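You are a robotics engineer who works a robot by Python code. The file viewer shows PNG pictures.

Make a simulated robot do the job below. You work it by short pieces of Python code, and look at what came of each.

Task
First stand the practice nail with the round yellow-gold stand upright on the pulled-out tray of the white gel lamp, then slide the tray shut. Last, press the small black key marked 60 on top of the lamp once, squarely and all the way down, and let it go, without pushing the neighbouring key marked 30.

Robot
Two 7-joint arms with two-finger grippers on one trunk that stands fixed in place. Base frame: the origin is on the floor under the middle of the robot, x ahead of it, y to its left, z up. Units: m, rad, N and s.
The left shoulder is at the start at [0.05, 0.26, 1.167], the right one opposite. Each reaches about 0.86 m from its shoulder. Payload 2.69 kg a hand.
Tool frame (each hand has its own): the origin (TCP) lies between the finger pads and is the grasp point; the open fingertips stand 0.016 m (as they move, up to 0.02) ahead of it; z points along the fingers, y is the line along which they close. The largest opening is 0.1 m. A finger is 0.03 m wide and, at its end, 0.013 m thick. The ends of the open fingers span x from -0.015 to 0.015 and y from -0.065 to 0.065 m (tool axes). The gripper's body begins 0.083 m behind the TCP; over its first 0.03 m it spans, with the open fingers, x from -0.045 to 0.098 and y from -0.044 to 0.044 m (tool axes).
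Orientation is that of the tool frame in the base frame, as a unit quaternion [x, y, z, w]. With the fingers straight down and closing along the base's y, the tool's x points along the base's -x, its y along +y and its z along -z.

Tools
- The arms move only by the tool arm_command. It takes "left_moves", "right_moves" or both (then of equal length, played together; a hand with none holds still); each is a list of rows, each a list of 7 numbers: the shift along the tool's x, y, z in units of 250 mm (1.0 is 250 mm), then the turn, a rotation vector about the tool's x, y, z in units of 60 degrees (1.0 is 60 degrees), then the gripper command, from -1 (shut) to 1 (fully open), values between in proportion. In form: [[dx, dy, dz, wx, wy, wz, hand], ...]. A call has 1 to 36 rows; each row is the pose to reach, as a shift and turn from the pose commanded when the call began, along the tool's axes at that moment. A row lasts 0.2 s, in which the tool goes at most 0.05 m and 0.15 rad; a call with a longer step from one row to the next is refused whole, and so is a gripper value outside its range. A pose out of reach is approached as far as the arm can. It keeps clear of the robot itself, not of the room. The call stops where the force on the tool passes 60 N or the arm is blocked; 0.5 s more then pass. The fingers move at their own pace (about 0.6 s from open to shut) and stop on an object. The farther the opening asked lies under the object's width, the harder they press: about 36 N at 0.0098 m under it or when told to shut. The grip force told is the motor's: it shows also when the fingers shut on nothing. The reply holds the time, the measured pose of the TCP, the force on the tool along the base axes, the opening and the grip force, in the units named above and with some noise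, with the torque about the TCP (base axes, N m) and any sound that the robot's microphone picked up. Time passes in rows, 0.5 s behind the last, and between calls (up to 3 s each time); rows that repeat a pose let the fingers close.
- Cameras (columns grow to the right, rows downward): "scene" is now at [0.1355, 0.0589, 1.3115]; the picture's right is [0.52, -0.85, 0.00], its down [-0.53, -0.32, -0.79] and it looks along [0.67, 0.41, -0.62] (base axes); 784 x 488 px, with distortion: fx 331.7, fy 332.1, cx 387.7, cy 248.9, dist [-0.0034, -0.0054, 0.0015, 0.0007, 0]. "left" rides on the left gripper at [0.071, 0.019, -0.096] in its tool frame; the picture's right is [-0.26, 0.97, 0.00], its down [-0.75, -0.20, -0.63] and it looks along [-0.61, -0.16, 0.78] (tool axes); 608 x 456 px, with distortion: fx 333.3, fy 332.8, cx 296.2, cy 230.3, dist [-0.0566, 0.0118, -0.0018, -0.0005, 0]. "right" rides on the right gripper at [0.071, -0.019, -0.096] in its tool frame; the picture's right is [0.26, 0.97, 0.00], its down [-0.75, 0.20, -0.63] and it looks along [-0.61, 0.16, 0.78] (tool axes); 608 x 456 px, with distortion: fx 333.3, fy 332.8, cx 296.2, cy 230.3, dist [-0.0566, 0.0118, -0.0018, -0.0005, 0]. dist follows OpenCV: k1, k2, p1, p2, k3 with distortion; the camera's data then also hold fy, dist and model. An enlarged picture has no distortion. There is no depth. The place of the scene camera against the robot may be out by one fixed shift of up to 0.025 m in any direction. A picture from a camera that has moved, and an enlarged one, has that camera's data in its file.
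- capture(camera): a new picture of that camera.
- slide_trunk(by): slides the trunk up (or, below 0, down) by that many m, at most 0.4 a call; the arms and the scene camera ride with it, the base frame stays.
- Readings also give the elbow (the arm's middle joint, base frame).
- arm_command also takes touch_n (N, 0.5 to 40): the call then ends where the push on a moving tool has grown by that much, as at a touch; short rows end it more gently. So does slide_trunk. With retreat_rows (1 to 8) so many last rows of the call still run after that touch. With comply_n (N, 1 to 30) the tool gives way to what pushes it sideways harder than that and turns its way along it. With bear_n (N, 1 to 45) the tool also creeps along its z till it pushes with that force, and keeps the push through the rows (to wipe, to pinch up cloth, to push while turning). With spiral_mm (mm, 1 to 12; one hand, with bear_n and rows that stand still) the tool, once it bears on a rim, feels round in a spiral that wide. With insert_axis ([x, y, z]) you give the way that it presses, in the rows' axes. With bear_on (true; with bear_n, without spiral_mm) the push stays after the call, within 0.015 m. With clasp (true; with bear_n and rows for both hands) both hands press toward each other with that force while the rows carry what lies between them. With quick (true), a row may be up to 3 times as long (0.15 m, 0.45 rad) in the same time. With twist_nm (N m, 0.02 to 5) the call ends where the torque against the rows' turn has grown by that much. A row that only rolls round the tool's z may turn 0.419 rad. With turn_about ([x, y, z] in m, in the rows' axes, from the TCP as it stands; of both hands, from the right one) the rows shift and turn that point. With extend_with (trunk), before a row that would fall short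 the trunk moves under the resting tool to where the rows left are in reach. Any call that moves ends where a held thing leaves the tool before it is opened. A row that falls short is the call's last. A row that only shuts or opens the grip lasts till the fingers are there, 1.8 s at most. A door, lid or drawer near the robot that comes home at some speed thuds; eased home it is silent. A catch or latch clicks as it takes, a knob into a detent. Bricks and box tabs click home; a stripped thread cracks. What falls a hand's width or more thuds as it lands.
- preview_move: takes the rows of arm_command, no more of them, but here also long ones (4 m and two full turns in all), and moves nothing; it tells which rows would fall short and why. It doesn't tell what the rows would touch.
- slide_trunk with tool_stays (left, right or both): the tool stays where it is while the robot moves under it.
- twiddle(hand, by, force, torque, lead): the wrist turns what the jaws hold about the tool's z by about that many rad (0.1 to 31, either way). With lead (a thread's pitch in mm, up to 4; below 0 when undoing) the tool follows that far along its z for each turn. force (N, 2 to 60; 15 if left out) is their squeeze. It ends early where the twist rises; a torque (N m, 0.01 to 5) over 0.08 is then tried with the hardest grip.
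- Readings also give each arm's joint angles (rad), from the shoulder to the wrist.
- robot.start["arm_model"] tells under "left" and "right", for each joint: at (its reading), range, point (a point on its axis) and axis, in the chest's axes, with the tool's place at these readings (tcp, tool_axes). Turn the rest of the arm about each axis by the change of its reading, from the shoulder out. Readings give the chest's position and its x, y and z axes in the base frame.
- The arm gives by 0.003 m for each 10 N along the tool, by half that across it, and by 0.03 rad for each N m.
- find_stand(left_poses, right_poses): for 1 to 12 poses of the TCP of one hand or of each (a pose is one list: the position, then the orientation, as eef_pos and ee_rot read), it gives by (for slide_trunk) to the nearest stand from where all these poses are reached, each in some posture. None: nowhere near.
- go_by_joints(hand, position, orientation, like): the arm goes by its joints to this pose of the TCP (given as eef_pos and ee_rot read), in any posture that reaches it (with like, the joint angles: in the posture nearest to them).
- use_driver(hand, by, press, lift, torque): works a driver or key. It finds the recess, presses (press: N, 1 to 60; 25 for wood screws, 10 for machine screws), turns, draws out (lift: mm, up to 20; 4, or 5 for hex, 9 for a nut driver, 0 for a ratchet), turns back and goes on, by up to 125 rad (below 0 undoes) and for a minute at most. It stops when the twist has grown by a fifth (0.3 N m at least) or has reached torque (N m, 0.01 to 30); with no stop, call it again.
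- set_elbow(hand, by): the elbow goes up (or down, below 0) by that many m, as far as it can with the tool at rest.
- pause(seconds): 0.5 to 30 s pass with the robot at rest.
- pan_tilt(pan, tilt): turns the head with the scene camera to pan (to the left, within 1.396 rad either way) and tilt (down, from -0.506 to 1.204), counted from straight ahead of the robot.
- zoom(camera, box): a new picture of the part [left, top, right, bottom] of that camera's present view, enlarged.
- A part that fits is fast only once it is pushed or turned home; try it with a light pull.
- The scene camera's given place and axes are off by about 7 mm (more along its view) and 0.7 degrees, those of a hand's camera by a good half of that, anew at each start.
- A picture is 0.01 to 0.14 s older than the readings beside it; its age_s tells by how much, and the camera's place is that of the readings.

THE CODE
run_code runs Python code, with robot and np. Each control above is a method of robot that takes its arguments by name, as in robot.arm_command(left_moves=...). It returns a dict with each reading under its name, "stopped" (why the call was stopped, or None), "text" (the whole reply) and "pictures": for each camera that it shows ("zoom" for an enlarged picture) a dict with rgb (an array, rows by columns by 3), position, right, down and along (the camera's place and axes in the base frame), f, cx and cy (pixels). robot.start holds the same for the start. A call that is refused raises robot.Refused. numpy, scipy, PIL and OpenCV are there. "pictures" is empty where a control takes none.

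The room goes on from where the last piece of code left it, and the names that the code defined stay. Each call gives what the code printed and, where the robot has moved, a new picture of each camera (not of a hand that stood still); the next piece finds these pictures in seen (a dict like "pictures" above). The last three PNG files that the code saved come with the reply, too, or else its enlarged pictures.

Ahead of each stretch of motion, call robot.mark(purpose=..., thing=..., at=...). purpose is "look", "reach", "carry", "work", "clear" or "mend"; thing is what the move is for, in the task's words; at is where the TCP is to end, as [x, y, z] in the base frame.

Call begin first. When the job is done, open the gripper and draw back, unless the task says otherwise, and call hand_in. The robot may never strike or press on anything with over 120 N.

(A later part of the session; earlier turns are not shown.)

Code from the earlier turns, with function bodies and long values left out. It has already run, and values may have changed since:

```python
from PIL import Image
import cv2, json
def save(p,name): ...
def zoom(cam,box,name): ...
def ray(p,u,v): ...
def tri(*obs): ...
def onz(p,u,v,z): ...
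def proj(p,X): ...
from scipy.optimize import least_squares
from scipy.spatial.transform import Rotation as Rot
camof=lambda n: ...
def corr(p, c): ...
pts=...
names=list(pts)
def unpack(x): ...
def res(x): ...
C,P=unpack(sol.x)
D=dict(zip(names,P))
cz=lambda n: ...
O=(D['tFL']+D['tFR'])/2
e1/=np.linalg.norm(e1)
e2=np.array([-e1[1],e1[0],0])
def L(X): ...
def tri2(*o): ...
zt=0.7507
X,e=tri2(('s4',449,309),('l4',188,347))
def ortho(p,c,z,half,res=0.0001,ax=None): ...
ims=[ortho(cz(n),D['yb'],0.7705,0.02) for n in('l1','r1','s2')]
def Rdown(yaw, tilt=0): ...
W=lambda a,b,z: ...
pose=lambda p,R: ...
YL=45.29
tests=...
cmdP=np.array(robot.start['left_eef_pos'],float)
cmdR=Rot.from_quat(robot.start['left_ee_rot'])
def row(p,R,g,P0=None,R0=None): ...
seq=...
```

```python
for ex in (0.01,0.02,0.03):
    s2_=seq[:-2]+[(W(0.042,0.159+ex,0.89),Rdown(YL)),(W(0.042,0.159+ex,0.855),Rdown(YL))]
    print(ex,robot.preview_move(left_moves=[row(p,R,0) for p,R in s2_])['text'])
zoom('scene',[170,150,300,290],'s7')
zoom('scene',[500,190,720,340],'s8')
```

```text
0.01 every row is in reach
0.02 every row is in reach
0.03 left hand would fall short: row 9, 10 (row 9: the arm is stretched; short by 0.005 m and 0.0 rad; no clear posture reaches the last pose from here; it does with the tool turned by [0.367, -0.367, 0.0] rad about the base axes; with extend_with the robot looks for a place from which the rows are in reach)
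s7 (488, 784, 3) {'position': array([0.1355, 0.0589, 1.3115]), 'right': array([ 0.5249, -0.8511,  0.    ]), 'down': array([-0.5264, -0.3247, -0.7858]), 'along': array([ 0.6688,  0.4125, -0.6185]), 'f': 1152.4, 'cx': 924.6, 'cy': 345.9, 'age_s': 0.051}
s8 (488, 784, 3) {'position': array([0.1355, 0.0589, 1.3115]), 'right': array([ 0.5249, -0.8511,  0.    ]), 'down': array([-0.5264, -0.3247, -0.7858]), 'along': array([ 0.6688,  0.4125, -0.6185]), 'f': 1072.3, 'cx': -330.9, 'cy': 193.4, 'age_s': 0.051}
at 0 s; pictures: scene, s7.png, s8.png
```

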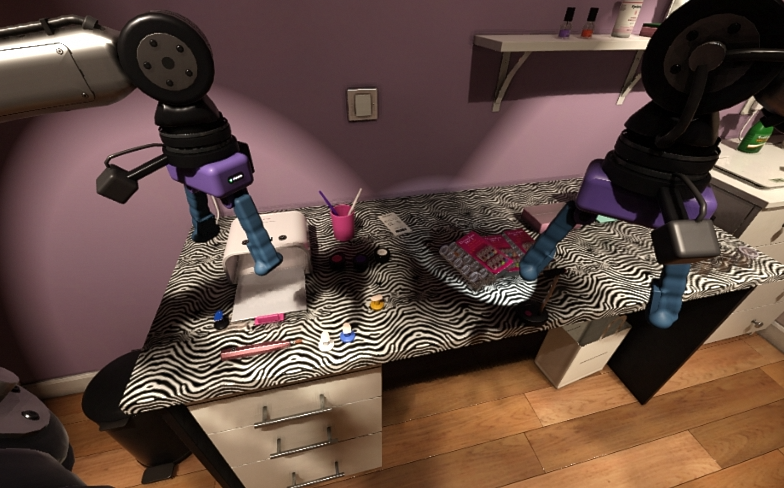

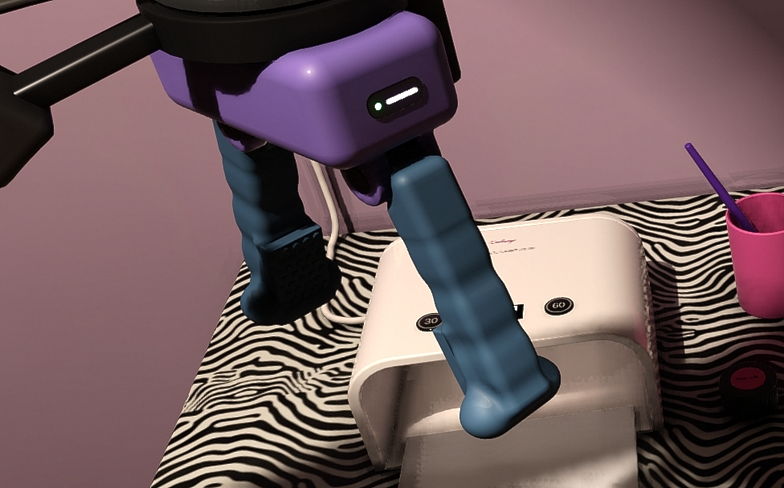

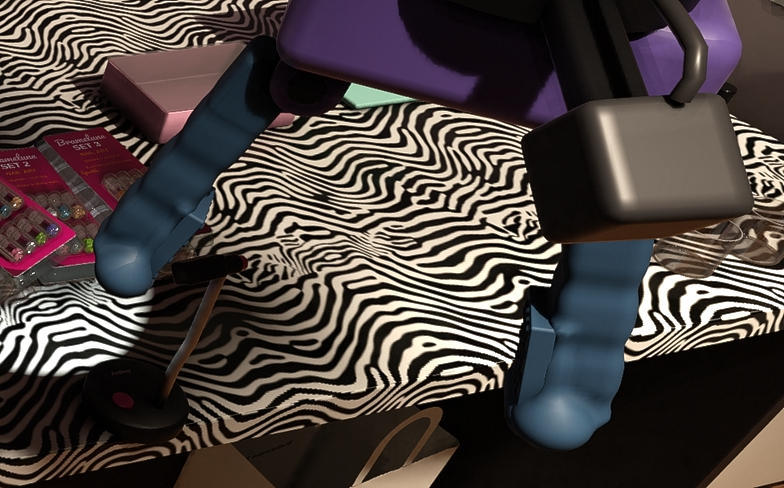

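```python
from scipy.spatial.transform import Slerp
from math import comb
cmdR=Rdown(0);cmdG=1.0
G=lambda gap:gap/0.05-1
def bez(ctrl,s):
    n=len(ctrl)-1;return sum(comb(n,i)*(1-s)**(n-i)*s**i*np.array(c,float) for i,c in enumerate(ctrl))
def plan(ctrl,R1,g1,n,rs=(0,1),gs=(0,1),P0=None,R0=None,g0=None):
    P0=cmdP if P0 is None else P0;R0=cmdR if R0 is None else R0;g0=cmdG if g0 is None else g0
    c=[P0]+list(ctrl);ss=np.linspace(0,1,400);pp=np.array([bez(c,s) for s in ss])
    al=np.r_[0,np.cumsum(np.linalg.norm(np.diff(pp,axis=0),axis=1))];al/=max(al[-1],1e-9)
    sl=Slerp([0,1],Rot.concatenate([R0,R1]));out=[]
    ease=lambda t:(lambda t:0.35*t+0.65*(3*t*t-2*t**3))(np.clip(t,0,1))
    for i in range(1,n+1):
        t=i/n;p=np.array([np.interp(ease(t),al,pp[:,k]) for k in range(3)]) if al[-1]>0.5 else np.array(P0)
        out.append((p,sl(float(np.clip(ease((t-rs[0])/(rs[1]-rs[0])),0,1))),g0+(g1-g0)*float(np.clip((t-gs[0])/(gs[1]-gs[0]),0,1))))
    return out
def check(wp):
    ps=[cmdP]+[w[0] for w in wp];rs=[cmdR]+[w[1] for w in wp]
    return max(np.linalg.norm(b-a) for a,b in zip(ps,ps[1:])),max((a.inv()*b).magnitude() for a,b in zip(rs,rs[1:]))
def go(wp,**kw):
    global cmdP,cmdR,cmdG,last
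    a,b=check(wp);assert a<0.0499 and b<0.1499,(a,b)
    last=robot.arm_command(left_moves=[row(*w) for w in wp],**kw)
    if last['stopped'] is None: cmdP,cmdR,cmdG=np.array(wp[-1][0],float),wp[-1][1],wp[-1][2]
    else: cmdP,cmdR=np.array(last['left_eef_pos'],float),Rot.from_quat(last['left_ee_rot'])
    print('stopped:',last['stopped']);print('\n'.join(l for l in last['text'].split('\n') if not l.startswith(('right','chest','head'))))
    return last
pre=np.array([0.5636,0.3706,0.828])
wp=plan([[0.50,0.38,0.99],pre+[0,0,0.07],pre],Rdown(-32),G(0.046),12,rs=(0,0.9),gs=(0.1,0.8))
print(check(wp))
robot.mark(purpose='reach',thing='practice nail with the round yellow-gold stand',at=pre.tolist())
go(wp)
```

```text
(np.float64(0.040518860406469306), 0.06835895071622565)
stopped: None
t: 2.7
left_eef_pos: [0.5589, 0.3743, 0.8582]
left_ee_rot: [0.268, 0.963, 0.002, 0.0]
left_wrist_force: [-0.3, -1.0, -0.5]
left_moment: [0.01, -0.01, 0.02]
left_finger_gap: 0.0456
left_grasp_force: 0.0
left_joint angles: [-1.164, 2.553, 0.45, 1.356, 2.239, -0.869, -0.227]
left_elbow: [0.3147, 0.4344, 1.2604]
left hand out of reach, approached as far as the arm can: row 11 (row 11: joint 1, 2 at its end (1 is at the shoulder); short by 0.019 m and 0.017 rad)
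left joints allow a turn about the tool's z of: [2.793, -3.142]
trunk travel left (down, up): [-0.225, 0.098]
at 3 s; pictures: scene, left
```

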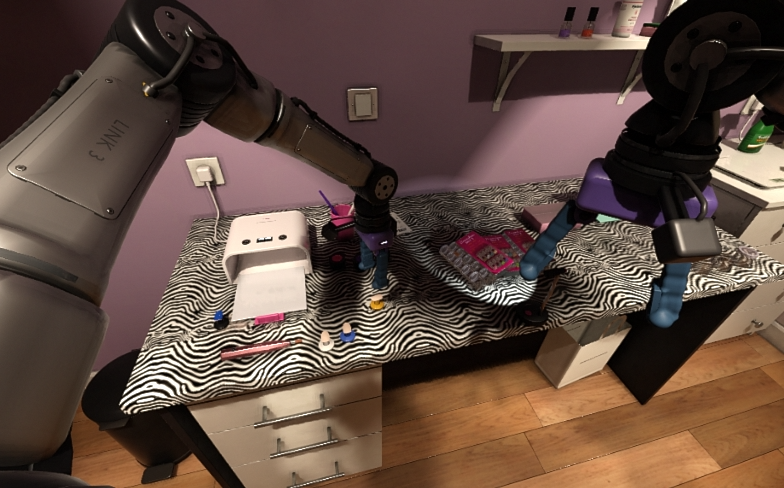

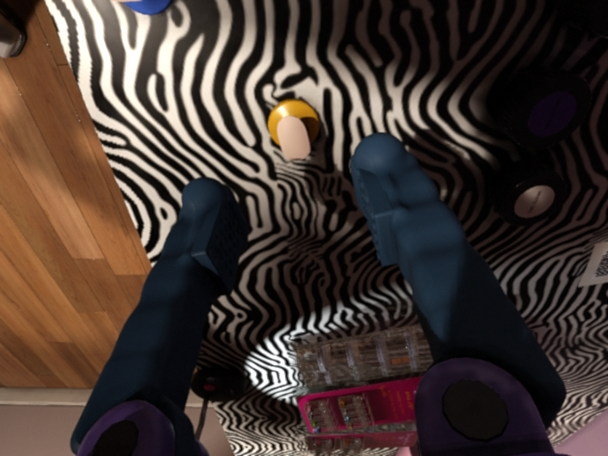

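```python
cmdP,cmdR,cmdG=np.array(last['left_eef_pos'],float),Rot.from_quat(last['left_ee_rot']),G(0.046)
print(last['text'])
AM=robot.start['arm_model']['left'];rng=np.array(AM['range'])
def fk(q):
    R=Rot.identity();t=np.zeros(3);pts_=[]
    for i in range(7):
        a=np.array(AM['axis'][i]);p=np.array(AM['point'][i]);pts_.append(R.apply(p)+t)
        Ri=Rot.from_rotvec(a/np.linalg.norm(a)*(q[i]-AM['at'][i]))
        t=t+R.apply(p-Ri.apply(p));R=R*Ri
    return R.apply(AM['tcp'])+t,R*Rot.from_matrix(np.array(AM['tool_axes']).T),pts_
q0=np.array(last['left_joint angles']);ch=np.array(last['chest position'])
print(fk(q0)[0]+ch)
def ik(p,R,dz,q):
    mid=rng.mean(1)
    def f(q):
        P_,R_,_=fk(q);m=np.minimum(q-rng[:,0],rng[:,1]-q)
        return np.r_[(P_+ch+[0,0,dz]-p)*1000,(R_*R.inv()).as_rotvec()*300,np.maximum(0,0.35-m)*2]
    s=least_squares(f,np.clip(q,rng[:,0]+1e-3,rng[:,1]-1e-3),bounds=(rng[:,0],rng[:,1]))
    return s.x,np.linalg.norm(s.fun[:3]),np.minimum(s.x-rng[:,0],rng[:,1]-s.x)
for dz in(-0.1,-0.15,-0.2,-0.22):
    print(dz);q=q0
    for p,R in seq:
        q,e,m=ik(np.array(p),R,dz,q);print('  ',np.round(p,3),q.round(2),round(e,1),'margin',m.min().round(2),m.argmin()+1,'elbow',(fk(q)[2][3]+ch+[0,0,dz]).round(2))
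zoom('left',[244,90,344,165],'l7')
```

```text
t: 2.7
left_eef_pos: [0.5589, 0.3743, 0.8582]
left_ee_rot: [0.268, 0.963, 0.002, 0.0]
left_wrist_force: [-0.3, -1.0, -0.5]
left_moment: [0.01, -0.01, 0.02]
left_finger_gap: 0.0456
left_grasp_force: 0.0
left_joint angles: [-1.164, 2.553, 0.45, 1.356, 2.239, -0.869, -0.227]
left_elbow: [0.3147, 0.4344, 1.2604]
left hand out of reach, approached as far as the arm can: row 11 (row 11: joint 1, 2 at its end (1 is at the shoulder); short by 0.019 m and 0.017 rad)
right_eef_pos: [0.4445, 0.0286, 1.0893]
right_ee_rot: [-0.001, 1.0, 0.0, 0.0]
right_wrist_force: [0.2, 0.5, 0.0]
right_moment: [-0.02, 0.0, 0.03]
right_finger_gap: 0.1001
right_grasp_force: 0.1
right_joint angles: [1.934, 0.126, -1.632, 1.492, -1.211, 1.587, -1.782]
right_elbow: [0.3599, -0.28, 1.2827]
left joints allow a turn about the tool's z of: [2.793, -3.142]
trunk travel left (down, up): [-0.225, 0.098]
chest position: [0.0006, 0.0004, 1.1658]
chest axes: [[1.0, -0.0001, 0.0001], [0.0001, 1.0, -0.0004], [-0.0001, 0.0004, 1.0]]
head pan, tilt: [0.553, 0.667]
[0.56019382 0.37430745 0.85811558]
-0.1
   [0.564 0.371 0.86 ] [-1.03  2.44  0.64  1.39  2.12 -1.15 -0.18] 0.0 margin 0.12 1 elbow [0.28 0.46 1.19]
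   [0.564 0.371 0.77 ] [-1.15  2.55  0.47  1.35  2.24 -0.9  -0.24] 0.0 margin 0.0 1 elbow [0.31 0.44 1.16]
   [0.564 0.371 0.83 ] [-1.07  2.46  0.61  1.38  2.13 -1.08 -0.19] 0.0 margin 0.08 1 elbow [0.29 0.46 1.18]
   [0.452 0.598 0.83 ] [-0.69  2.08  0.12  1.39  2.13 -1.08  0.68] 0.0 margin 0.46 1 elbow [0.17 0.55 1.18]
   [0.452 0.598 0.778] [-0.85  2.2  -0.    1.36  2.36 -0.86  0.56] 0.0 margin 0.31 1 elbow [0.21 0.53 1.18]
   [0.372 0.516 0.775] [-0.45  2.22 -0.34  2.11  1.16 -0.57  1.79] 0.0 margin 0.35 2 elbow [0.15 0.53 1.23]
   [0.477 0.622 0.775] [-0.79  2.    0.15  1.52  1.6  -0.73  1.07] 0.0 margin 0.36 1 elbow [0.16 0.56 1.15]
   [0.477 0.594 0.9  ] [-0.53  2.03  0.22  1.48  1.88 -1.16  0.85] 0.0 margin 0.54 2 elbow [0.14 0.55 1.19]
   [0.548 0.635 0.89 ] [-1.09  2.35  0.3   0.71  2.5  -1.33  0.36] 0.0 margin 0.06 1 elbow [0.27 0.49 1.16]
   [0.548 0.635 0.86 ] [-1.15  2.34  0.3   0.72  2.52 -1.27  0.35] 0.0 margin 0.0 1 elbow [0.27 0.49 1.14]
-0.15
   [0.564 0.371 0.86 ] [-0.97  2.42  0.72  1.38  2.1  -1.28 -0.18] 0.0 margin 0.15 2 elbow [0.27 0.47 1.15]
   [0.564 0.371 0.77 ] [-1.09  2.47  0.6   1.38  2.13 -1.06 -0.19] 0.0 margin 0.06 1 elbow [0.29 0.46 1.12]
   [0.564 0.371 0.83 ] [-1.01  2.43  0.67  1.39  2.11 -1.2  -0.18] 0.0 margin 0.14 2 elbow [0.28 0.47 1.14]
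   [0.452 0.598 0.83 ] [-0.57  2.05  0.16  1.39  2.07 -1.22  0.7 ] 0.0 margin 0.52 2 elbow [0.15 0.55 1.13]
   [0.452 0.598 0.778] [-0.7   2.07  0.13  1.39  2.12 -1.08  0.68] 0.0 margin 0.45 1 elbow [0.17 0.55 1.13]
   [0.372 0.516 0.775] [-0.12  2.09 -0.4   2.15  1.33 -0.8   1.53] 0.0 margin 0.36 4 elbow [0.09 0.55 1.17]
   [0.477 0.622 0.775] [-0.65  1.89  0.24  1.55  1.54 -0.95  1.01] 0.0 margin 0.51 1 elbow [0.13 0.57 1.09]
   [0.477 0.594 0.9  ] [-0.51  1.97  0.4   1.45  1.8  -1.36  0.85] 0.0 margin 0.6 2 elbow [0.13 0.56 1.12]
   [0.548 0.635 0.89 ] [-1.03  2.34  0.37  0.66  2.42 -1.44  0.37] 0.0 margin 0.12 1 elbow [0.26 0.49 1.12]
   [0.548 0.635 0.86 ] [-1.06  2.34  0.33  0.7   2.47 -1.37  0.36] 0.0 margin 0.09 1 elbow [0.27 0.49 1.11]
-0.2
   [0.564 0.371 0.86 ] [-0.93  2.4   0.81  1.34  2.09 -1.41 -0.18] 0.0 margin 0.16 2 elbow [0.26 0.47 1.11]
   [0.564 0.371 0.77 ] [-1.02  2.44  0.66  1.39  2.11 -1.18 -0.18] 0.0 margin 0.13 2 elbow [0.28 0.47 1.09]
   [0.564 0.371 0.83 ] [-0.95  2.41  0.75  1.37  2.1  -1.33 -0.18] 0.0 margin 0.16 2 elbow [0.27 0.47 1.1 ]
   [0.452 0.598 0.83 ] [-0.5   2.03  0.23  1.37  2.03 -1.37  0.71] 0.0 margin 0.54 2 elbow [0.14 0.55 1.09]
   [0.452 0.598 0.778] [-0.58  2.03  0.19  1.39  2.05 -1.23  0.71] 0.0 margin 0.53 2 elbow [0.15 0.55 1.08]
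   [0.372 0.516 0.775] [ 0.2   1.98 -0.45  2.16  1.42 -1.06  1.37] 0.0 margin 0.35 4 elbow [0.04 0.57 1.09]
   [0.477 0.622 0.775] [-0.49  1.89  0.21  1.56  1.57 -1.07  0.97] 0.0 margin 0.67 1 elbow [0.12 0.57 1.05]
   [0.477 0.594 0.9  ] [-0.5   1.98  0.52  1.39  1.79 -1.5   0.82] 0.0 margin 0.51 6 elbow [0.13 0.56 1.08]
   [0.548 0.635 0.89 ] [-1.01  2.36  0.47  0.56  2.35 -1.58  0.35] 0.0 margin 0.14 1 elbow [0.27 0.49 1.08]
   [0.548 0.635 0.86 ] [-1.02  2.35  0.41  0.63  2.39 -1.5   0.36] 0.0 margin 0.13 1 elbow [0.26 0.49 1.07]
-0.22
   [0.564 0.371 0.86 ] [-0.92  2.4   0.85  1.32  2.08 -1.47 -0.18] 0.0 margin 0.17 2 elbow [0.26 0.47 1.09]
   [0.564 0.371 0.77 ] [-0.99  2.42  0.69  1.38  2.11 -1.23 -0.18] 0.0 margin 0.14 2 elbow [0.27 0.47 1.07]
   [0.564 0.371 0.83 ] [-0.94  2.4   0.79  1.35  2.09 -1.39 -0.18] 0.0 margin 0.16 2 elbow [0.26 0.47 1.08]
   [0.452 0.598 0.83 ] [-0.48  2.03  0.27  1.35  2.02 -1.43  0.71] 0.0 margin 0.54 2 elbow [0.14 0.55 1.07]
   [0.452 0.598 0.778] [-0.55  2.02  0.22  1.39  2.03 -1.3   0.71] 0.0 margin 0.55 2 elbow [0.14 0.56 1.06]
   [0.372 0.516 0.775] [ 0.27  1.98 -0.45  2.16  1.47 -1.12  1.33] 0.0 margin 0.35 4 elbow [0.04 0.57 1.07]
   [0.477 0.622 0.775] [-0.45  1.88  0.24  1.56  1.56 -1.14  0.95] 0.0 margin 0.69 2 elbow [0.11 0.57 1.03]
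   [0.477 0.594 0.9  ] [-0.53  1.97  0.62  1.36  1.77 -1.57  0.81] 0.0 margin 0.44 6 elbow [0.13 0.56 1.06]
   [0.548 0.635 0.89 ] [-1.02  2.38  0.51  0.49  2.32 -1.64  0.33] 0.0 margin 0.13 1 elbow [0.27 0.48 1.06]
   [0.548 0.635 0.86 ] [-1.01  2.36  0.45  0.58  2.36 -1.55  0.36] 0.0 margin 0.14 1 elbow [0.26 0.49 1.06]
l7 (454, 608, 3) {'position': array([0.508 , 0.4266, 0.955 ]), 'right': array([0.7202, 0.6937, 0.0041]), 'down': array([ 0.5379, -0.5622,  0.6282]), 'along': array([ 0.4382, -0.4501, -0.7781]), 'f': 1985.2, 'cx': 316.8, 'cy': 844.4, 'age_s': 0.048}
at 3 s; pictures: l7.png
```

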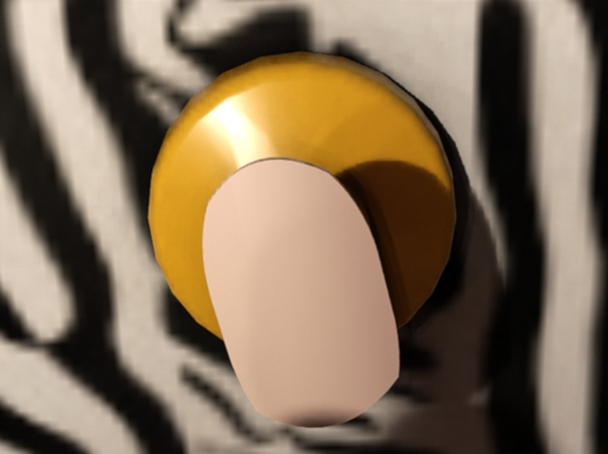

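```python
print('base',tri2(('l7',302,208),('l1',305,238),('r1',286,230),('s2',408,300)),onz(cz('l7'),302,208,0.7463))
robot.mark(purpose='reach',thing='practice nail with the round yellow-gold stand',at=cmdP.tolist())
last=robot.slide_trunk(by=-0.2,tool_stays='left');print(last['text'])
```

```text
base (array([0.5628, 0.3696, 0.7479]), [0.0013, 0.0014, 0.0008, 0.0005]) [0.5625 0.3681 0.7463]
t: 6.2
left_eef_pos: [0.5597, 0.374, 0.8603]
left_ee_rot: [0.267, 0.964, 0.002, 0.001]
left_wrist_force: [0.5, 0.7, 0.6]
left_moment: [0.02, 0.01, 0.0]
left_finger_gap: 0.0456
left_grasp_force: 0.0
left_joint angles: [-0.778, 2.539, 0.468, 1.363, 2.344, -1.25, -0.278]
left_elbow: [0.2576, 0.4394, 1.1523]
right_eef_pos: [0.4441, 0.0286, 0.8898]
right_ee_rot: [0.0, 1.0, 0.0, 0.0]
right_wrist_force: [-0.3, -0.1, 0.6]
right_moment: [0.0, 0.01, -0.03]
right_finger_gap: 0.1001
right_grasp_force: 0.0
right_joint angles: [1.934, 0.126, -1.632, 1.492, -1.211, 1.587, -1.782]
right_elbow: [0.3581, -0.285, 1.0831]
trunk travel left (down, up): [-0.025, 0.298]
chest position: [-0.0001, 0.0, 0.9671]
chest axes: [[1.0, 0.0, 0.0001], [0.0, 1.0, 0.0], [-0.0001, 0.0, 1.0]]
head pan, tilt: [0.553, 0.667]
at 6 s; pictures: scene, right
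```

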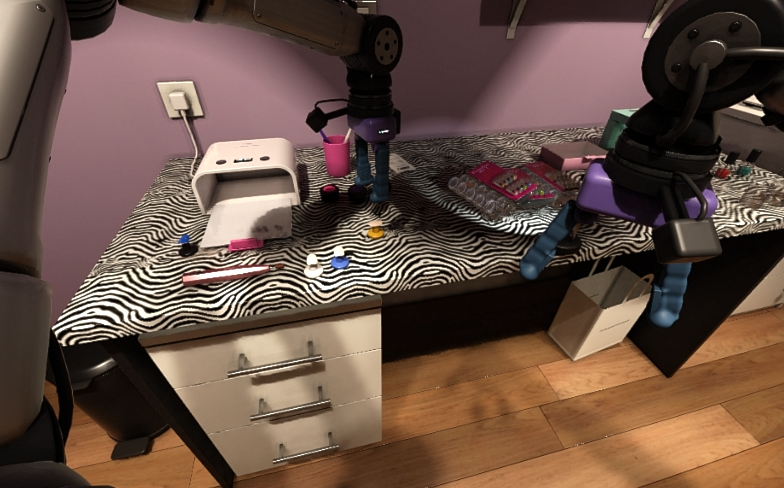

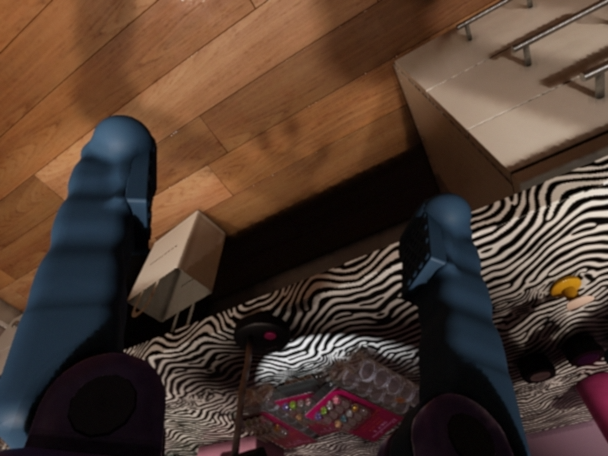

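```python
cmdP,cmdR=np.array(last['left_eef_pos'],float),Rot.from_quat(last['left_ee_rot'])
zoom('scene',[340,175,420,245],'s9')
zoom('right',[528,260,608,320],'r5')
zoom('left',[244,90,344,165],'l8')
```

```text
s9 (488, 784, 3) {'position': array([0.1354, 0.0589, 1.1118]), 'right': array([ 5.249e-01, -8.511e-01,  1.000e-04]), 'down': array([-0.5264, -0.3247, -0.7858]), 'along': array([ 0.6689,  0.4125, -0.6185]), 'f': 2313.3, 'cx': 445.8, 'cy': 515.7, 'age_s': 0.048}
r5 (454, 608, 3) {'position': array([0.3733, 0.0085, 0.9871]), 'right': array([-2.559e-01,  9.667e-01, -4.000e-04]), 'down': array([0.7496, 0.1987, 0.6314]), 'along': array([ 0.6104,  0.1612, -0.7755]), 'f': 2267.0, 'cx': -1621.9, 'cy': -201.2, 'age_s': 0.048}
l8 (454, 608, 3) {'position': array([0.5087, 0.4264, 0.9549]), 'right': array([0.7194, 0.6946, 0.0056]), 'down': array([ 0.5373, -0.5617,  0.6292]), 'along': array([ 0.4401, -0.4496, -0.7773]), 'f': 1985.2, 'cx': 316.8, 'cy': 844.4, 'age_s': 0.04}
at 6 s; pictures: s9.png, r5.png, l8.png
```

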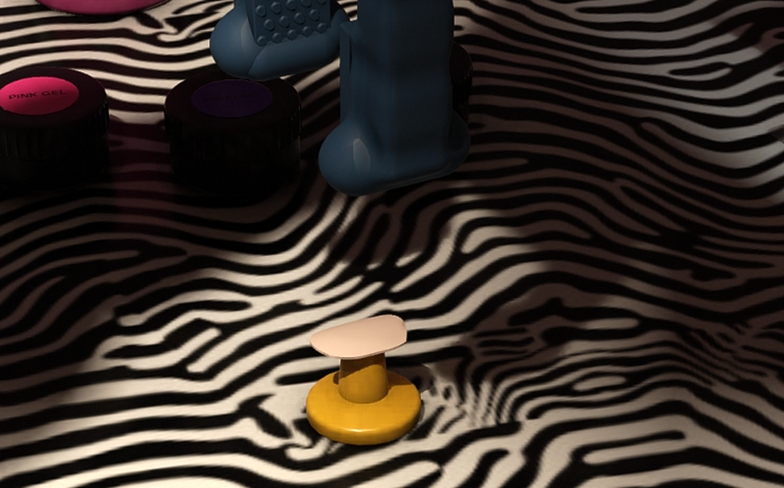

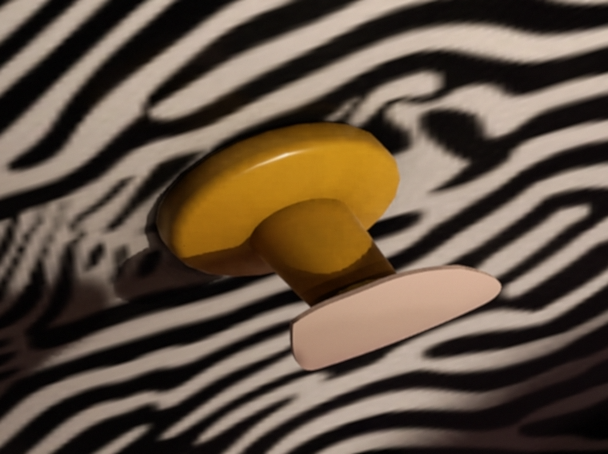

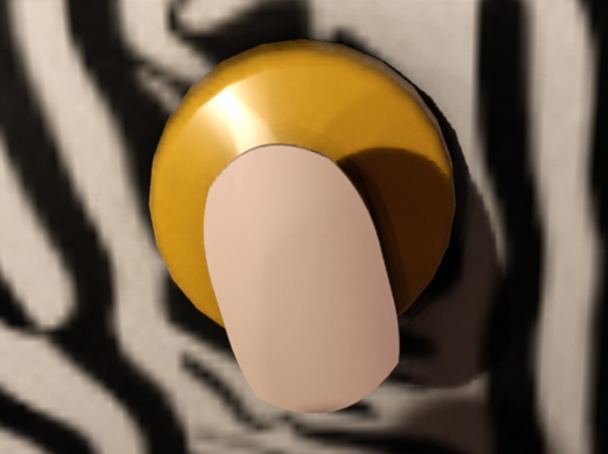

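```python
zoom('scene',[190,130,305,215],'s10')
zoom('scene',[190,190,305,262],'s11')
zoom('scene',[295,238,360,283],'s12')
```

```text
s10 (488, 784, 3) {'position': array([0.1354, 0.0589, 1.1118]), 'right': array([ 5.249e-01, -8.511e-01,  1.000e-04]), 'down': array([-0.5264, -0.3247, -0.7858]), 'along': array([ 0.6689,  0.4125, -0.6185]), 'f': 1891.2, 'cx': 1194.6, 'cy': 681.6, 'age_s': 0.048}
s11 (488, 784, 3) {'position': array([0.1354, 0.0589, 1.1118]), 'right': array([ 5.249e-01, -8.511e-01,  1.000e-04]), 'down': array([-0.5264, -0.3247, -0.7858]), 'along': array([ 0.6689,  0.4125, -0.6185]), 'f': 2239.5, 'cx': 1341.3, 'cy': 400.1, 'age_s': 0.048}
s12 (488, 784, 3) {'position': array([0.1354, 0.0589, 1.1118]), 'right': array([ 5.249e-01, -8.511e-01,  1.000e-04]), 'down': array([-0.5264, -0.3247, -0.7858]), 'along': array([ 0.6689,  0.4125, -0.6185]), 'f': 3599.3, 'cx': 1045.7, 'cy': 118.5, 'age_s': 0.048}
at 6 s; pictures: s10.png, s11.png, s12.png
```

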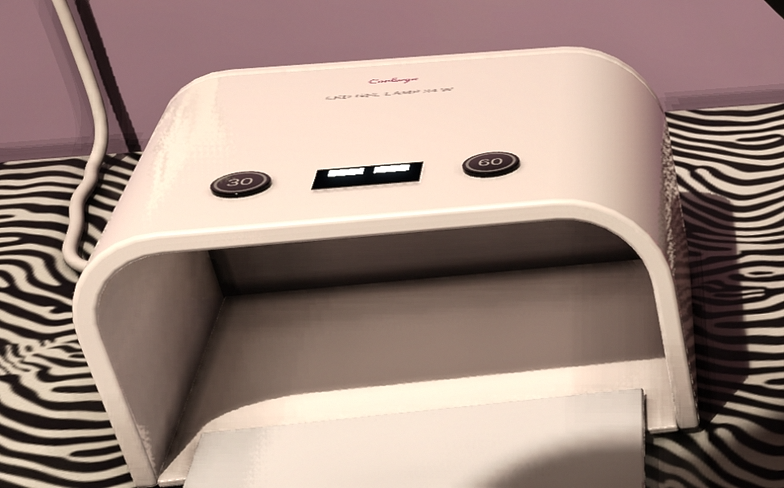

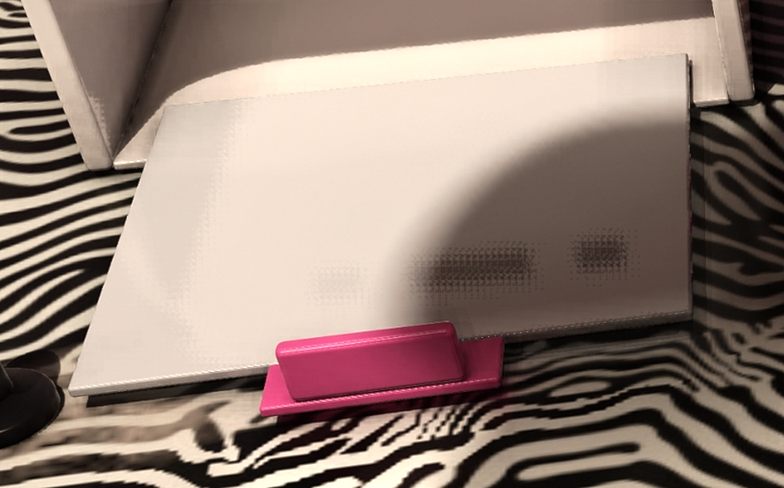

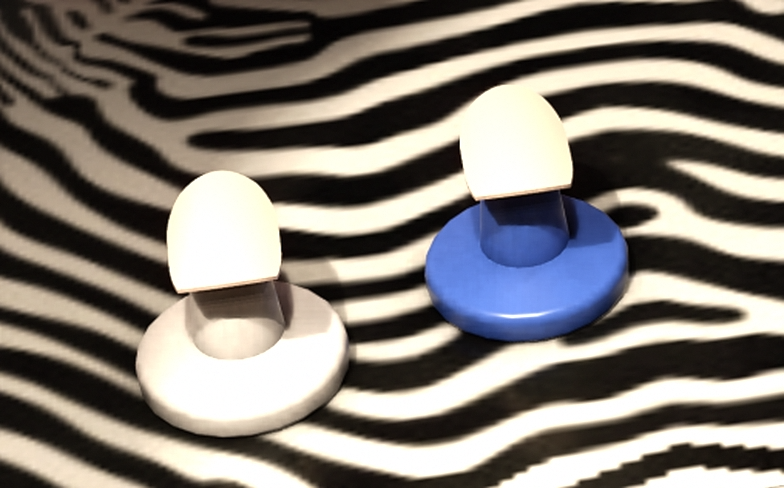

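```python
pts['yb']+= [('l7',302,208),('l8',302,196),('s9',363,406),('r5',280,199)]
pts['bb']+= [('s12',526,267)]
pts['wb']+= [('s12',242,359)]
pts['bn1']+=[('s12',472,198)];pts['bn2']+=[('s12',571,187)]
pts['wn1']+=[('s12',176,291)];pts['wn2']+=[('s12',279,278)]
pts['tFL']+=[('s11',70,390)];pts['tFR']+=[('s11',691,312)]
pts['pFL']+=[('s11',261,412)];pts['pFR']+=[('s11',501,381)];pts['pBR']+=[('s11',503,338)];pts['pBL']+=[('s11',268,367)]
pts['k30']+=[('s10',241,182)]
pts['k60']=[('s3',480,226),('s6',290,101),('s10',491,163)]
pts['tBL']=[('s4',174,39),('s11',163,105),('l6',319,183)]
pts['tBR']=[('s3',632,427),('s11',687,54)]
pts['yn1']=[('l1',261,330),('r1',276,294),('s2',485,203),('l7',253,408),('l8',255,394),('r5',292,324)]
pts['red']+=[('s9',37,96)];pts['pur']+=[('s9',231,97)]
def refit():
    global names,C,D,O,e1,e2
    names=list(pts)
    x0=np.r_[C['scene'],C['left'],C['right'],np.concatenate([tri2(*pts[n])[0] for n in names])]
    sol=least_squares(res,x0,loss='soft_l1')
    C,P=unpack(sol.x);print({k:v.round(4) for k,v in C.items()},sol.cost)
    D=dict(zip(names,P))
    O=(D['tFL']+D['tFR'])/2;e1=D['tFR']-D['tFL'];e1[2]=0;e1/=np.linalg.norm(e1);e2=np.array([-e1[1],e1[0],0])
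    print(O,np.degrees(np.arctan2(e2[1],e2[0])))
    for n in names: print(n,D[n].round(4),L(D[n]),[ int(np.linalg.norm(proj(cz(im),D[n])-[u,v]).round()) for im,u,v in pts[n]])
refit()
ims=[ortho(cz(n),D['yb'],D['yn1'][2]+0.001,0.02) for n in('l7','l8','s2')]
for im in ims:
    h=im.astype(int);m=((h[...,0]>140)&(h[...,0]-h[...,1]>22)&(h[...,2]>90)&(h[...,0]-h[...,2]>35)).astype(np.uint8)
    m=cv2.morphologyEx(m,cv2.MORPH_OPEN,np.ones((9,9),np.uint8))
    n,lab,st,ce=cv2.connectedComponentsWithStats(m);k=1+np.argmax(st[1:,4])
    yy,xx=np.nonzero(lab==k);w,v=np.linalg.eigh(np.cov(xx,yy));print(ce[k],4*np.sqrt(w),np.degrees(np.arctan2(-v[0,1],-v[1,1])))
    cv2.drawMarker(im,(200,200),(0,255,0),cv2.MARKER_CROSS,20,1)
Image.fromarray(np.hstack(ims)).save('o.png')
```

```text
{'scene': array([-0.019 , -0.0108, -0.0015,  0.0016,  0.0024, -0.0113]), 'left': array([-0.0024,  0.0004, -0.0001, -0.0003, -0.0044, -0.0011]), 'right': array([ 0.0017, -0.0007,  0.0003, -0.0024,  0.0041,  0.0033])} 14.245115138453201
[0.40455267 0.54592722 0.75812227] 45.30948588573551
yb [0.5596 0.3677 0.7535] [ 0.2355 -0.0177  0.7535] [3, 0, 4, 4, 4, 2, 1]
bb [0.4537 0.3715 0.7534] [ 0.1576 -0.0894  0.7534] [1, 0, 2, 1]
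wb [0.4136 0.3945 0.7534] [ 0.1129 -0.1013  0.7534] [2, 1, 2, 1]
bn1 [0.4421 0.3697 0.7768] [ 0.1507 -0.0989  0.7768] [2, 1, 2, 3]
bn2 [0.4523 0.3593 0.7762] [ 0.1652 -0.0991  0.7762] [1, 1, 1, 1]
wn1 [0.4022 0.3924 0.7767] [ 0.1063 -0.1108  0.7767] [1, 0, 1, 3]
wn2 [0.4123 0.3823 0.7761] [ 0.1206 -0.1109  0.7761] [1, 0, 2, 1]
tFL [0.3483 0.6015 0.7582] [-0.0791  0.      0.7582] [1, 0, 1]
tFR [0.4608 0.4903 0.7581] [ 0.0791 -0.      0.7581] [1, 1, 6, 2]
pFL [0.369  0.5519 0.7585] [-0.0295 -0.0207  0.7585] [1, 1, 1]
pFR [0.4116 0.5106 0.7584] [ 0.0298 -0.0201  0.7584] [0, 1, 1]
pBR [0.4249 0.5244 0.7587] [ 0.0296 -0.001   0.7587] [1, 0, 0]
pBL [0.3825 0.5661 0.7587] [-0.0298 -0.0011  0.7587] [1, 1, 1]
k30 [0.4856 0.688  0.8483] [-0.0423  0.158   0.8483] [1, 1, 2]
red [0.6216 0.5319 0.7732] [0.1641 0.1427 0.7732] [0, 0, 0, 2]
pur [0.6544 0.48   0.7731] [0.2239 0.1288 0.7731] [0, 0, 0, 2]
wht [0.705  0.4481 0.773 ] [0.2824 0.1418 0.773 ] [1, 0]
tip [0.392  0.4383 0.759 ] [ 0.0668 -0.0854  0.759 ] [0, 0]
k60 [0.5462 0.6301 0.8476] [0.0415 0.1594 0.8476] [0, 0, 0]
tBL [0.4521 0.7064 0.7593] [-0.0791  0.1475  0.7593] [2, 2, 1]
tBR [0.5654 0.5957 0.7577] [0.0793 0.1485 0.7577] [1, 1]
yn1 [0.5641 0.3565 0.7761] [ 0.2466 -0.0225  0.7761] [2, 1, 1, 7, 5, 2]
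[200.78704272 206.06753475] [173.26289568 278.19171346] 149.3090500704671
[190.23182218 207.97246804] [168.18334415 302.04153013] 149.85082554168073
[203.64232137 214.0733733 ] [175.68117101 281.83571767] 147.35914150584742
at 6 s; pictures: o.png
```

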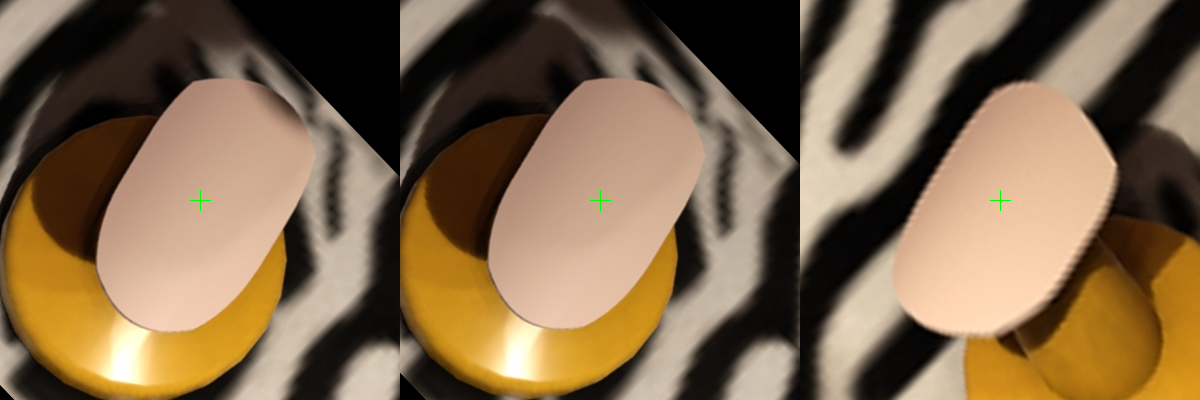

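```python
gp=np.array([0.5597,0.3677,0.782])
wp=plan([gp+[0,0,0.04],gp],Rdown(-31.5),G(0.038),6,gs=(0,0.6))
pv=robot.preview_move(left_moves=[row(*w) for w in wp])['text'];print(pv)
if 'every row' in pv:
    robot.mark(purpose='reach',thing='practice nail with the round yellow-gold stand',at=gp.tolist())
    go(wp)
    zoom('scene',[350,200,406,245],'s13')
    zoom('left',[200,110,400,260],'l9')
    zoom('right',[528,260,608,320],'r6')
```

```text
every row is in reach
stopped: None
t: 7.9
left_eef_pos: [0.5572, 0.3693, 0.7805]
left_ee_rot: [0.272, 0.962, -0.002, -0.002]
left_wrist_force: [0.0, 0.0, 0.5]
left_moment: [-0.02, 0.0, 0.0]
left_finger_gap: 0.0374
left_grasp_force: 0.0
left_joint angles: [-0.965, 2.45, 0.602, 1.415, 2.161, -1.164, -0.182]
left_elbow: [0.2742, 0.4604, 1.0999]
left joints allow a turn about the tool's z of: [2.793, -3.142]
trunk travel left (down, up): [-0.025, 0.298]
s13 (488, 784, 3) {'position': array([0.1355, 0.0589, 1.1118]), 'right': array([ 0.5249, -0.8511,  0.    ]), 'down': array([-0.5264, -0.3247, -0.7858]), 'along': array([ 0.6689,  0.4125, -0.6185]), 'f': 3599.3, 'cx': 497.5, 'cy': 530.9, 'age_s': 0.03}
l9 (454, 608, 3) {'position': array([0.508 , 0.4224, 0.8757]), 'right': array([ 0.726 ,  0.6877, -0.0039]), 'down': array([ 0.5352, -0.5615,  0.6311]), 'along': array([ 0.4318, -0.4603, -0.7757]), 'f': 997.8, 'cx': 292.1, 'cy': 364.5, 'age_s': 0.021}
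r6 (454, 608, 3) {'position': array([0.3738, 0.0093, 0.9855]), 'right': array([-2.579e-01,  9.662e-01, -5.000e-04]), 'down': array([0.7502, 0.2006, 0.6301]), 'along': array([ 0.6089,  0.1621, -0.7765]), 'f': 2267.0, 'cx': -1621.9, 'cy': -201.2, 'age_s': 0.029}
at 8 s; pictures: scene, left, s13.png, l9.png, r6.png
```

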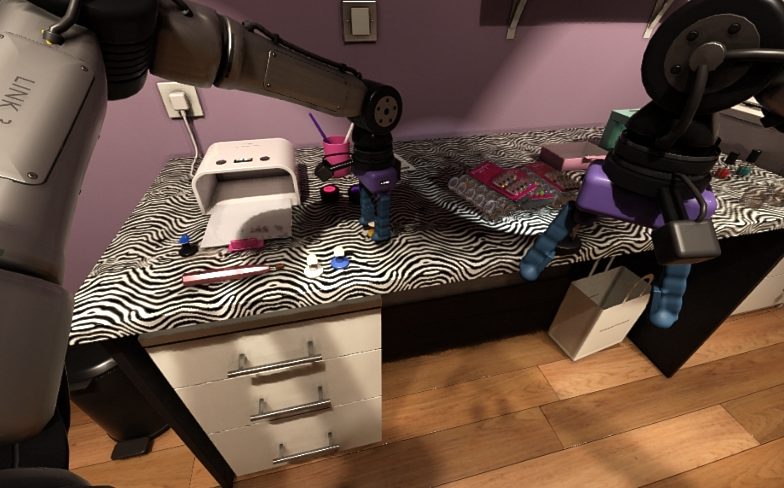

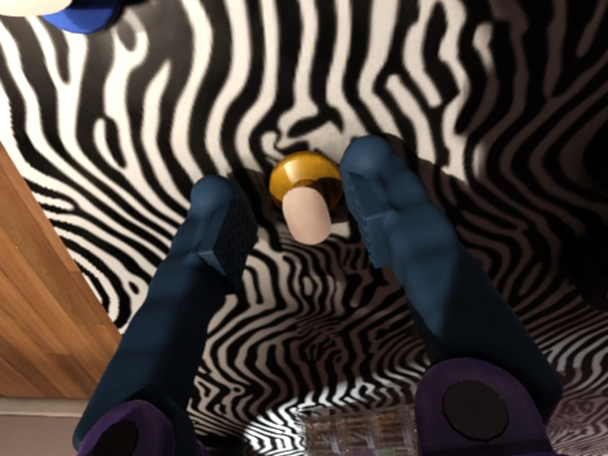

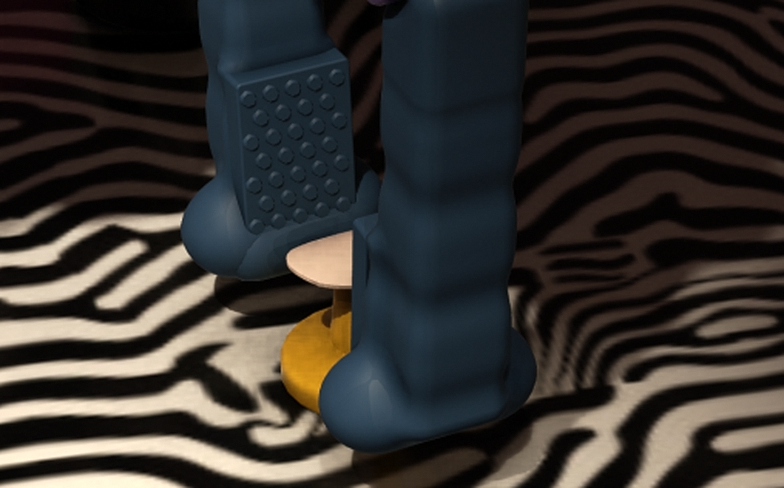

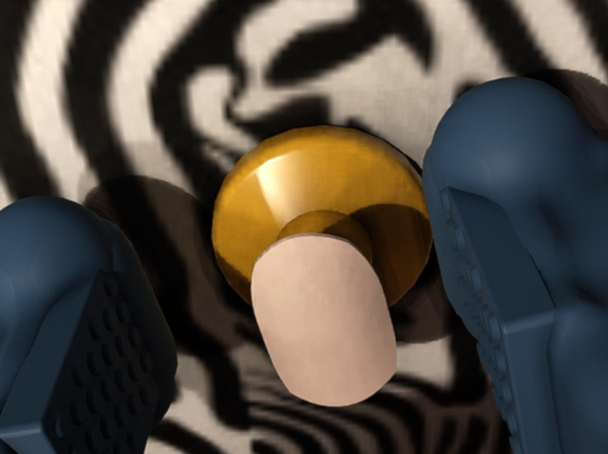

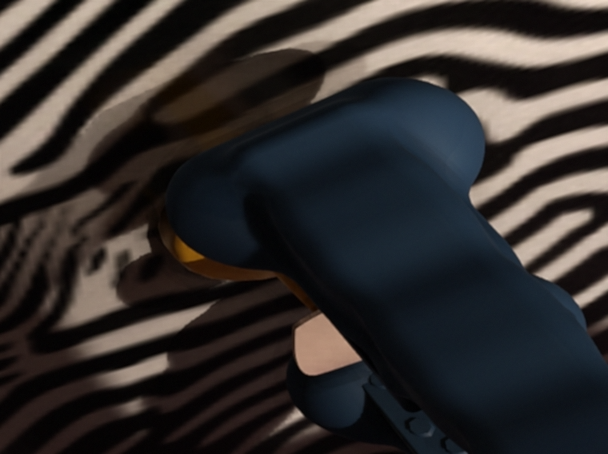

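```python
Pm=np.array(last['left_eef_pos']);Rm=Rot.from_quat(last['left_ee_rot'])
T=lambda X:Rm.inv().apply(np.array(X)-Pm).round(4)
def onplane(p,u,v,P0,n):
    c,d=ray(p,u,v);return c+d*((P0-c)@n)/(d@n)
X,e=tri2(('l9',322,224),('l8',302,196),('s9',363,406),('r5',280,199));print('base',X,T(X),e)
X,e=tri2(('l9',291,394),('l8',255,394),('s2',485,203),('r5',292,324));print('corner',X,T(X),e)
print('nail centre',T(onz(cz('l9'),323,319,0.7775)))
X,e=tri2(('l9',441,192),('s13',246,232));print('pad low corner',X,T(X),e)
X,e=tri2(('l9',503,326),('s13',236,88));print('pad top corner',X,T(X),e)
X,e=tri2(('l9',506,161),('s13',230,228));print('ball far',X,T(X),e)
X,e=tri2(('l9',45,270),('s13',372,398),('r6',425,138));print('ball near',X,T(X),e)
```

```text
base [0.5599 0.3683 0.7529] [-0.0029  0.0007  0.0276] [0.0004, 0.0003, 0.0002, 0.0002]
corner [0.5646 0.3569 0.7759] [-0.0128 -0.0067  0.0046] [0.0005, 0.0004, 0.0002, 0.0001]
nail centre [-0.0013  0.001   0.003 ]
pad low corner [0.5568 0.3907 0.7741] [0.0115 0.0181 0.0063] [0.0009, 0.0009]
pad top corner [0.5582 0.3932 0.8015] [ 0.0117  0.0208 -0.0211] [0.0005, 0.0005]
ball far [0.5612 0.3974 0.7701] [0.0113 0.0261 0.0103] [0.0009, 0.0009]
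ball near [0.5296 0.348  0.7713] [ 0.0123 -0.0326  0.0094] [0.0017, 0.0007, 0.0021]
at 8 s; pictures: none, as the robot has not moved
```

```python
tg=cmdP+cmdR.apply([-0.002,0.0008,0.0025])
wp=[(tg,cmdR,G(0.028)),(tg,cmdR,G(0.019)),(tg,cmdR,G(0.0115)),(tg,cmdR,G(0.0115))]
robot.mark(purpose='reach',thing='practice nail with the round yellow-gold stand',at=tg.tolist())
go(wp)
zoom('scene',[350,200,406,245],'s14')
zoom('left',[200,110,400,260],'l10')
```

```text
stopped: None
t: 9.0
left_eef_pos: [0.5608, 0.3677, 0.7789]
left_ee_rot: [0.272, 0.962, -0.002, -0.001]
left_wrist_force: [-0.4, -0.1, -0.2]
left_mean force: [-0.19, 0.09, -0.23]
left_moment: [-0.02, -0.02, -0.02]
left_finger_gap: 0.0116
left_grasp_force: 0.1
left_joint angles: [-0.977, 2.459, 0.607, 1.4, 2.164, -1.164, -0.185]
left_elbow: [0.2776, 0.4602, 1.1034]
left joints allow a turn about the tool's z of: [2.793, -3.142]
trunk travel left (down, up): [-0.025, 0.298]
s14 (488, 784, 3) {'position': array([0.1355, 0.0589, 1.1118]), 'right': array([ 0.5249, -0.8511,  0.    ]), 'down': array([-0.5264, -0.3246, -0.7858]), 'along': array([ 0.6688,  0.4125, -0.6185]), 'f': 3599.3, 'cx': 497.5, 'cy': 530.9, 'age_s': 0.034}
l10 (454, 608, 3) {'position': array([0.51  , 0.421 , 0.8744]), 'right': array([ 0.7248,  0.6889, -0.0041]), 'down': array([ 0.5373, -0.5615,  0.6293]), 'along': array([ 0.4313, -0.4583, -0.7772]), 'f': 997.8, 'cx': 292.1, 'cy': 364.5, 'age_s': 0.026}
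at 9 s; pictures: scene, left, s14.png, l10.png
```

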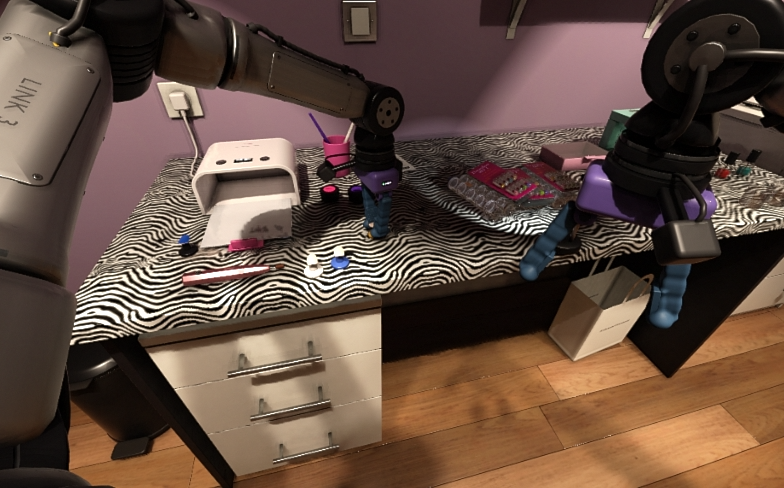

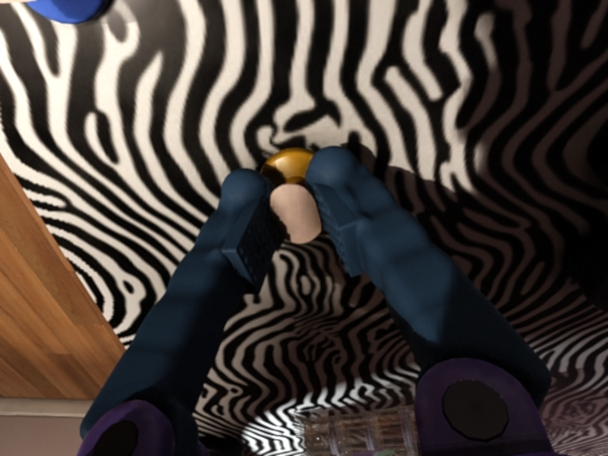

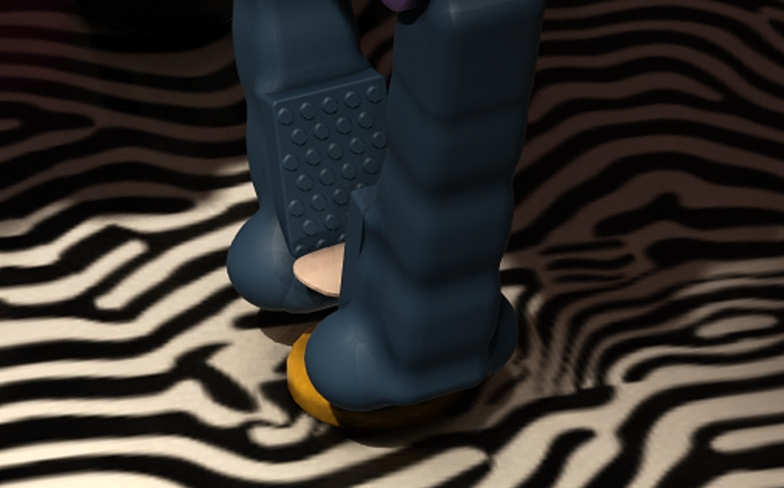

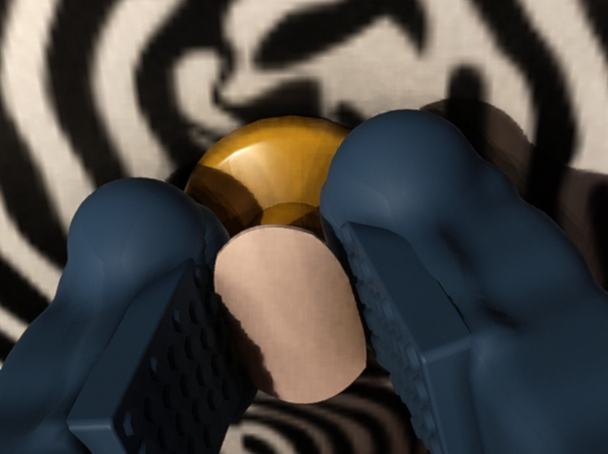

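```python
robot.mark(purpose='reach',thing='practice nail with the round yellow-gold stand',at=cmdP.tolist())
go([(cmdP,cmdR,G(0.005))])
zoom('scene',[350,200,406,245],'s15')
zoom('left',[200,110,400,260],'l11')
```

```text
stopped: None
t: 9.8
left_eef_pos: [0.5608, 0.3677, 0.779]
left_ee_rot: [0.272, 0.962, -0.002, -0.002]
left_wrist_force: [0.0, 0.2, -0.3]
left_mean force: [-0.03, -0.04, -0.18]
left_moment: [0.01, 0.0, -0.02]
left_finger_gap: 0.0113
left_grasp_force: 18.5
left_joint angles: [-0.977, 2.459, 0.607, 1.4, 2.164, -1.164, -0.185]
left_elbow: [0.2776, 0.4602, 1.1034]
left joints allow a turn about the tool's z of: [2.793, -3.142]
trunk travel left (down, up): [-0.025, 0.298]
s15 (488, 784, 3) {'position': array([0.1355, 0.0589, 1.1118]), 'right': array([ 0.5249, -0.8511,  0.    ]), 'down': array([-0.5264, -0.3247, -0.7858]), 'along': array([ 0.6688,  0.4125, -0.6185]), 'f': 3599.3, 'cx': 497.5, 'cy': 530.9, 'age_s': 0.038}
l11 (454, 608, 3) {'position': array([0.5099, 0.421 , 0.8744]), 'right': array([ 0.7247,  0.689 , -0.0041]), 'down': array([ 0.5373, -0.5615,  0.6293]), 'along': array([ 0.4314, -0.4583, -0.7772]), 'f': 997.8, 'cx': 292.1, 'cy': 364.5, 'age_s': 0.03}
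at 10 s; pictures: scene, s15.png, l11.png
```

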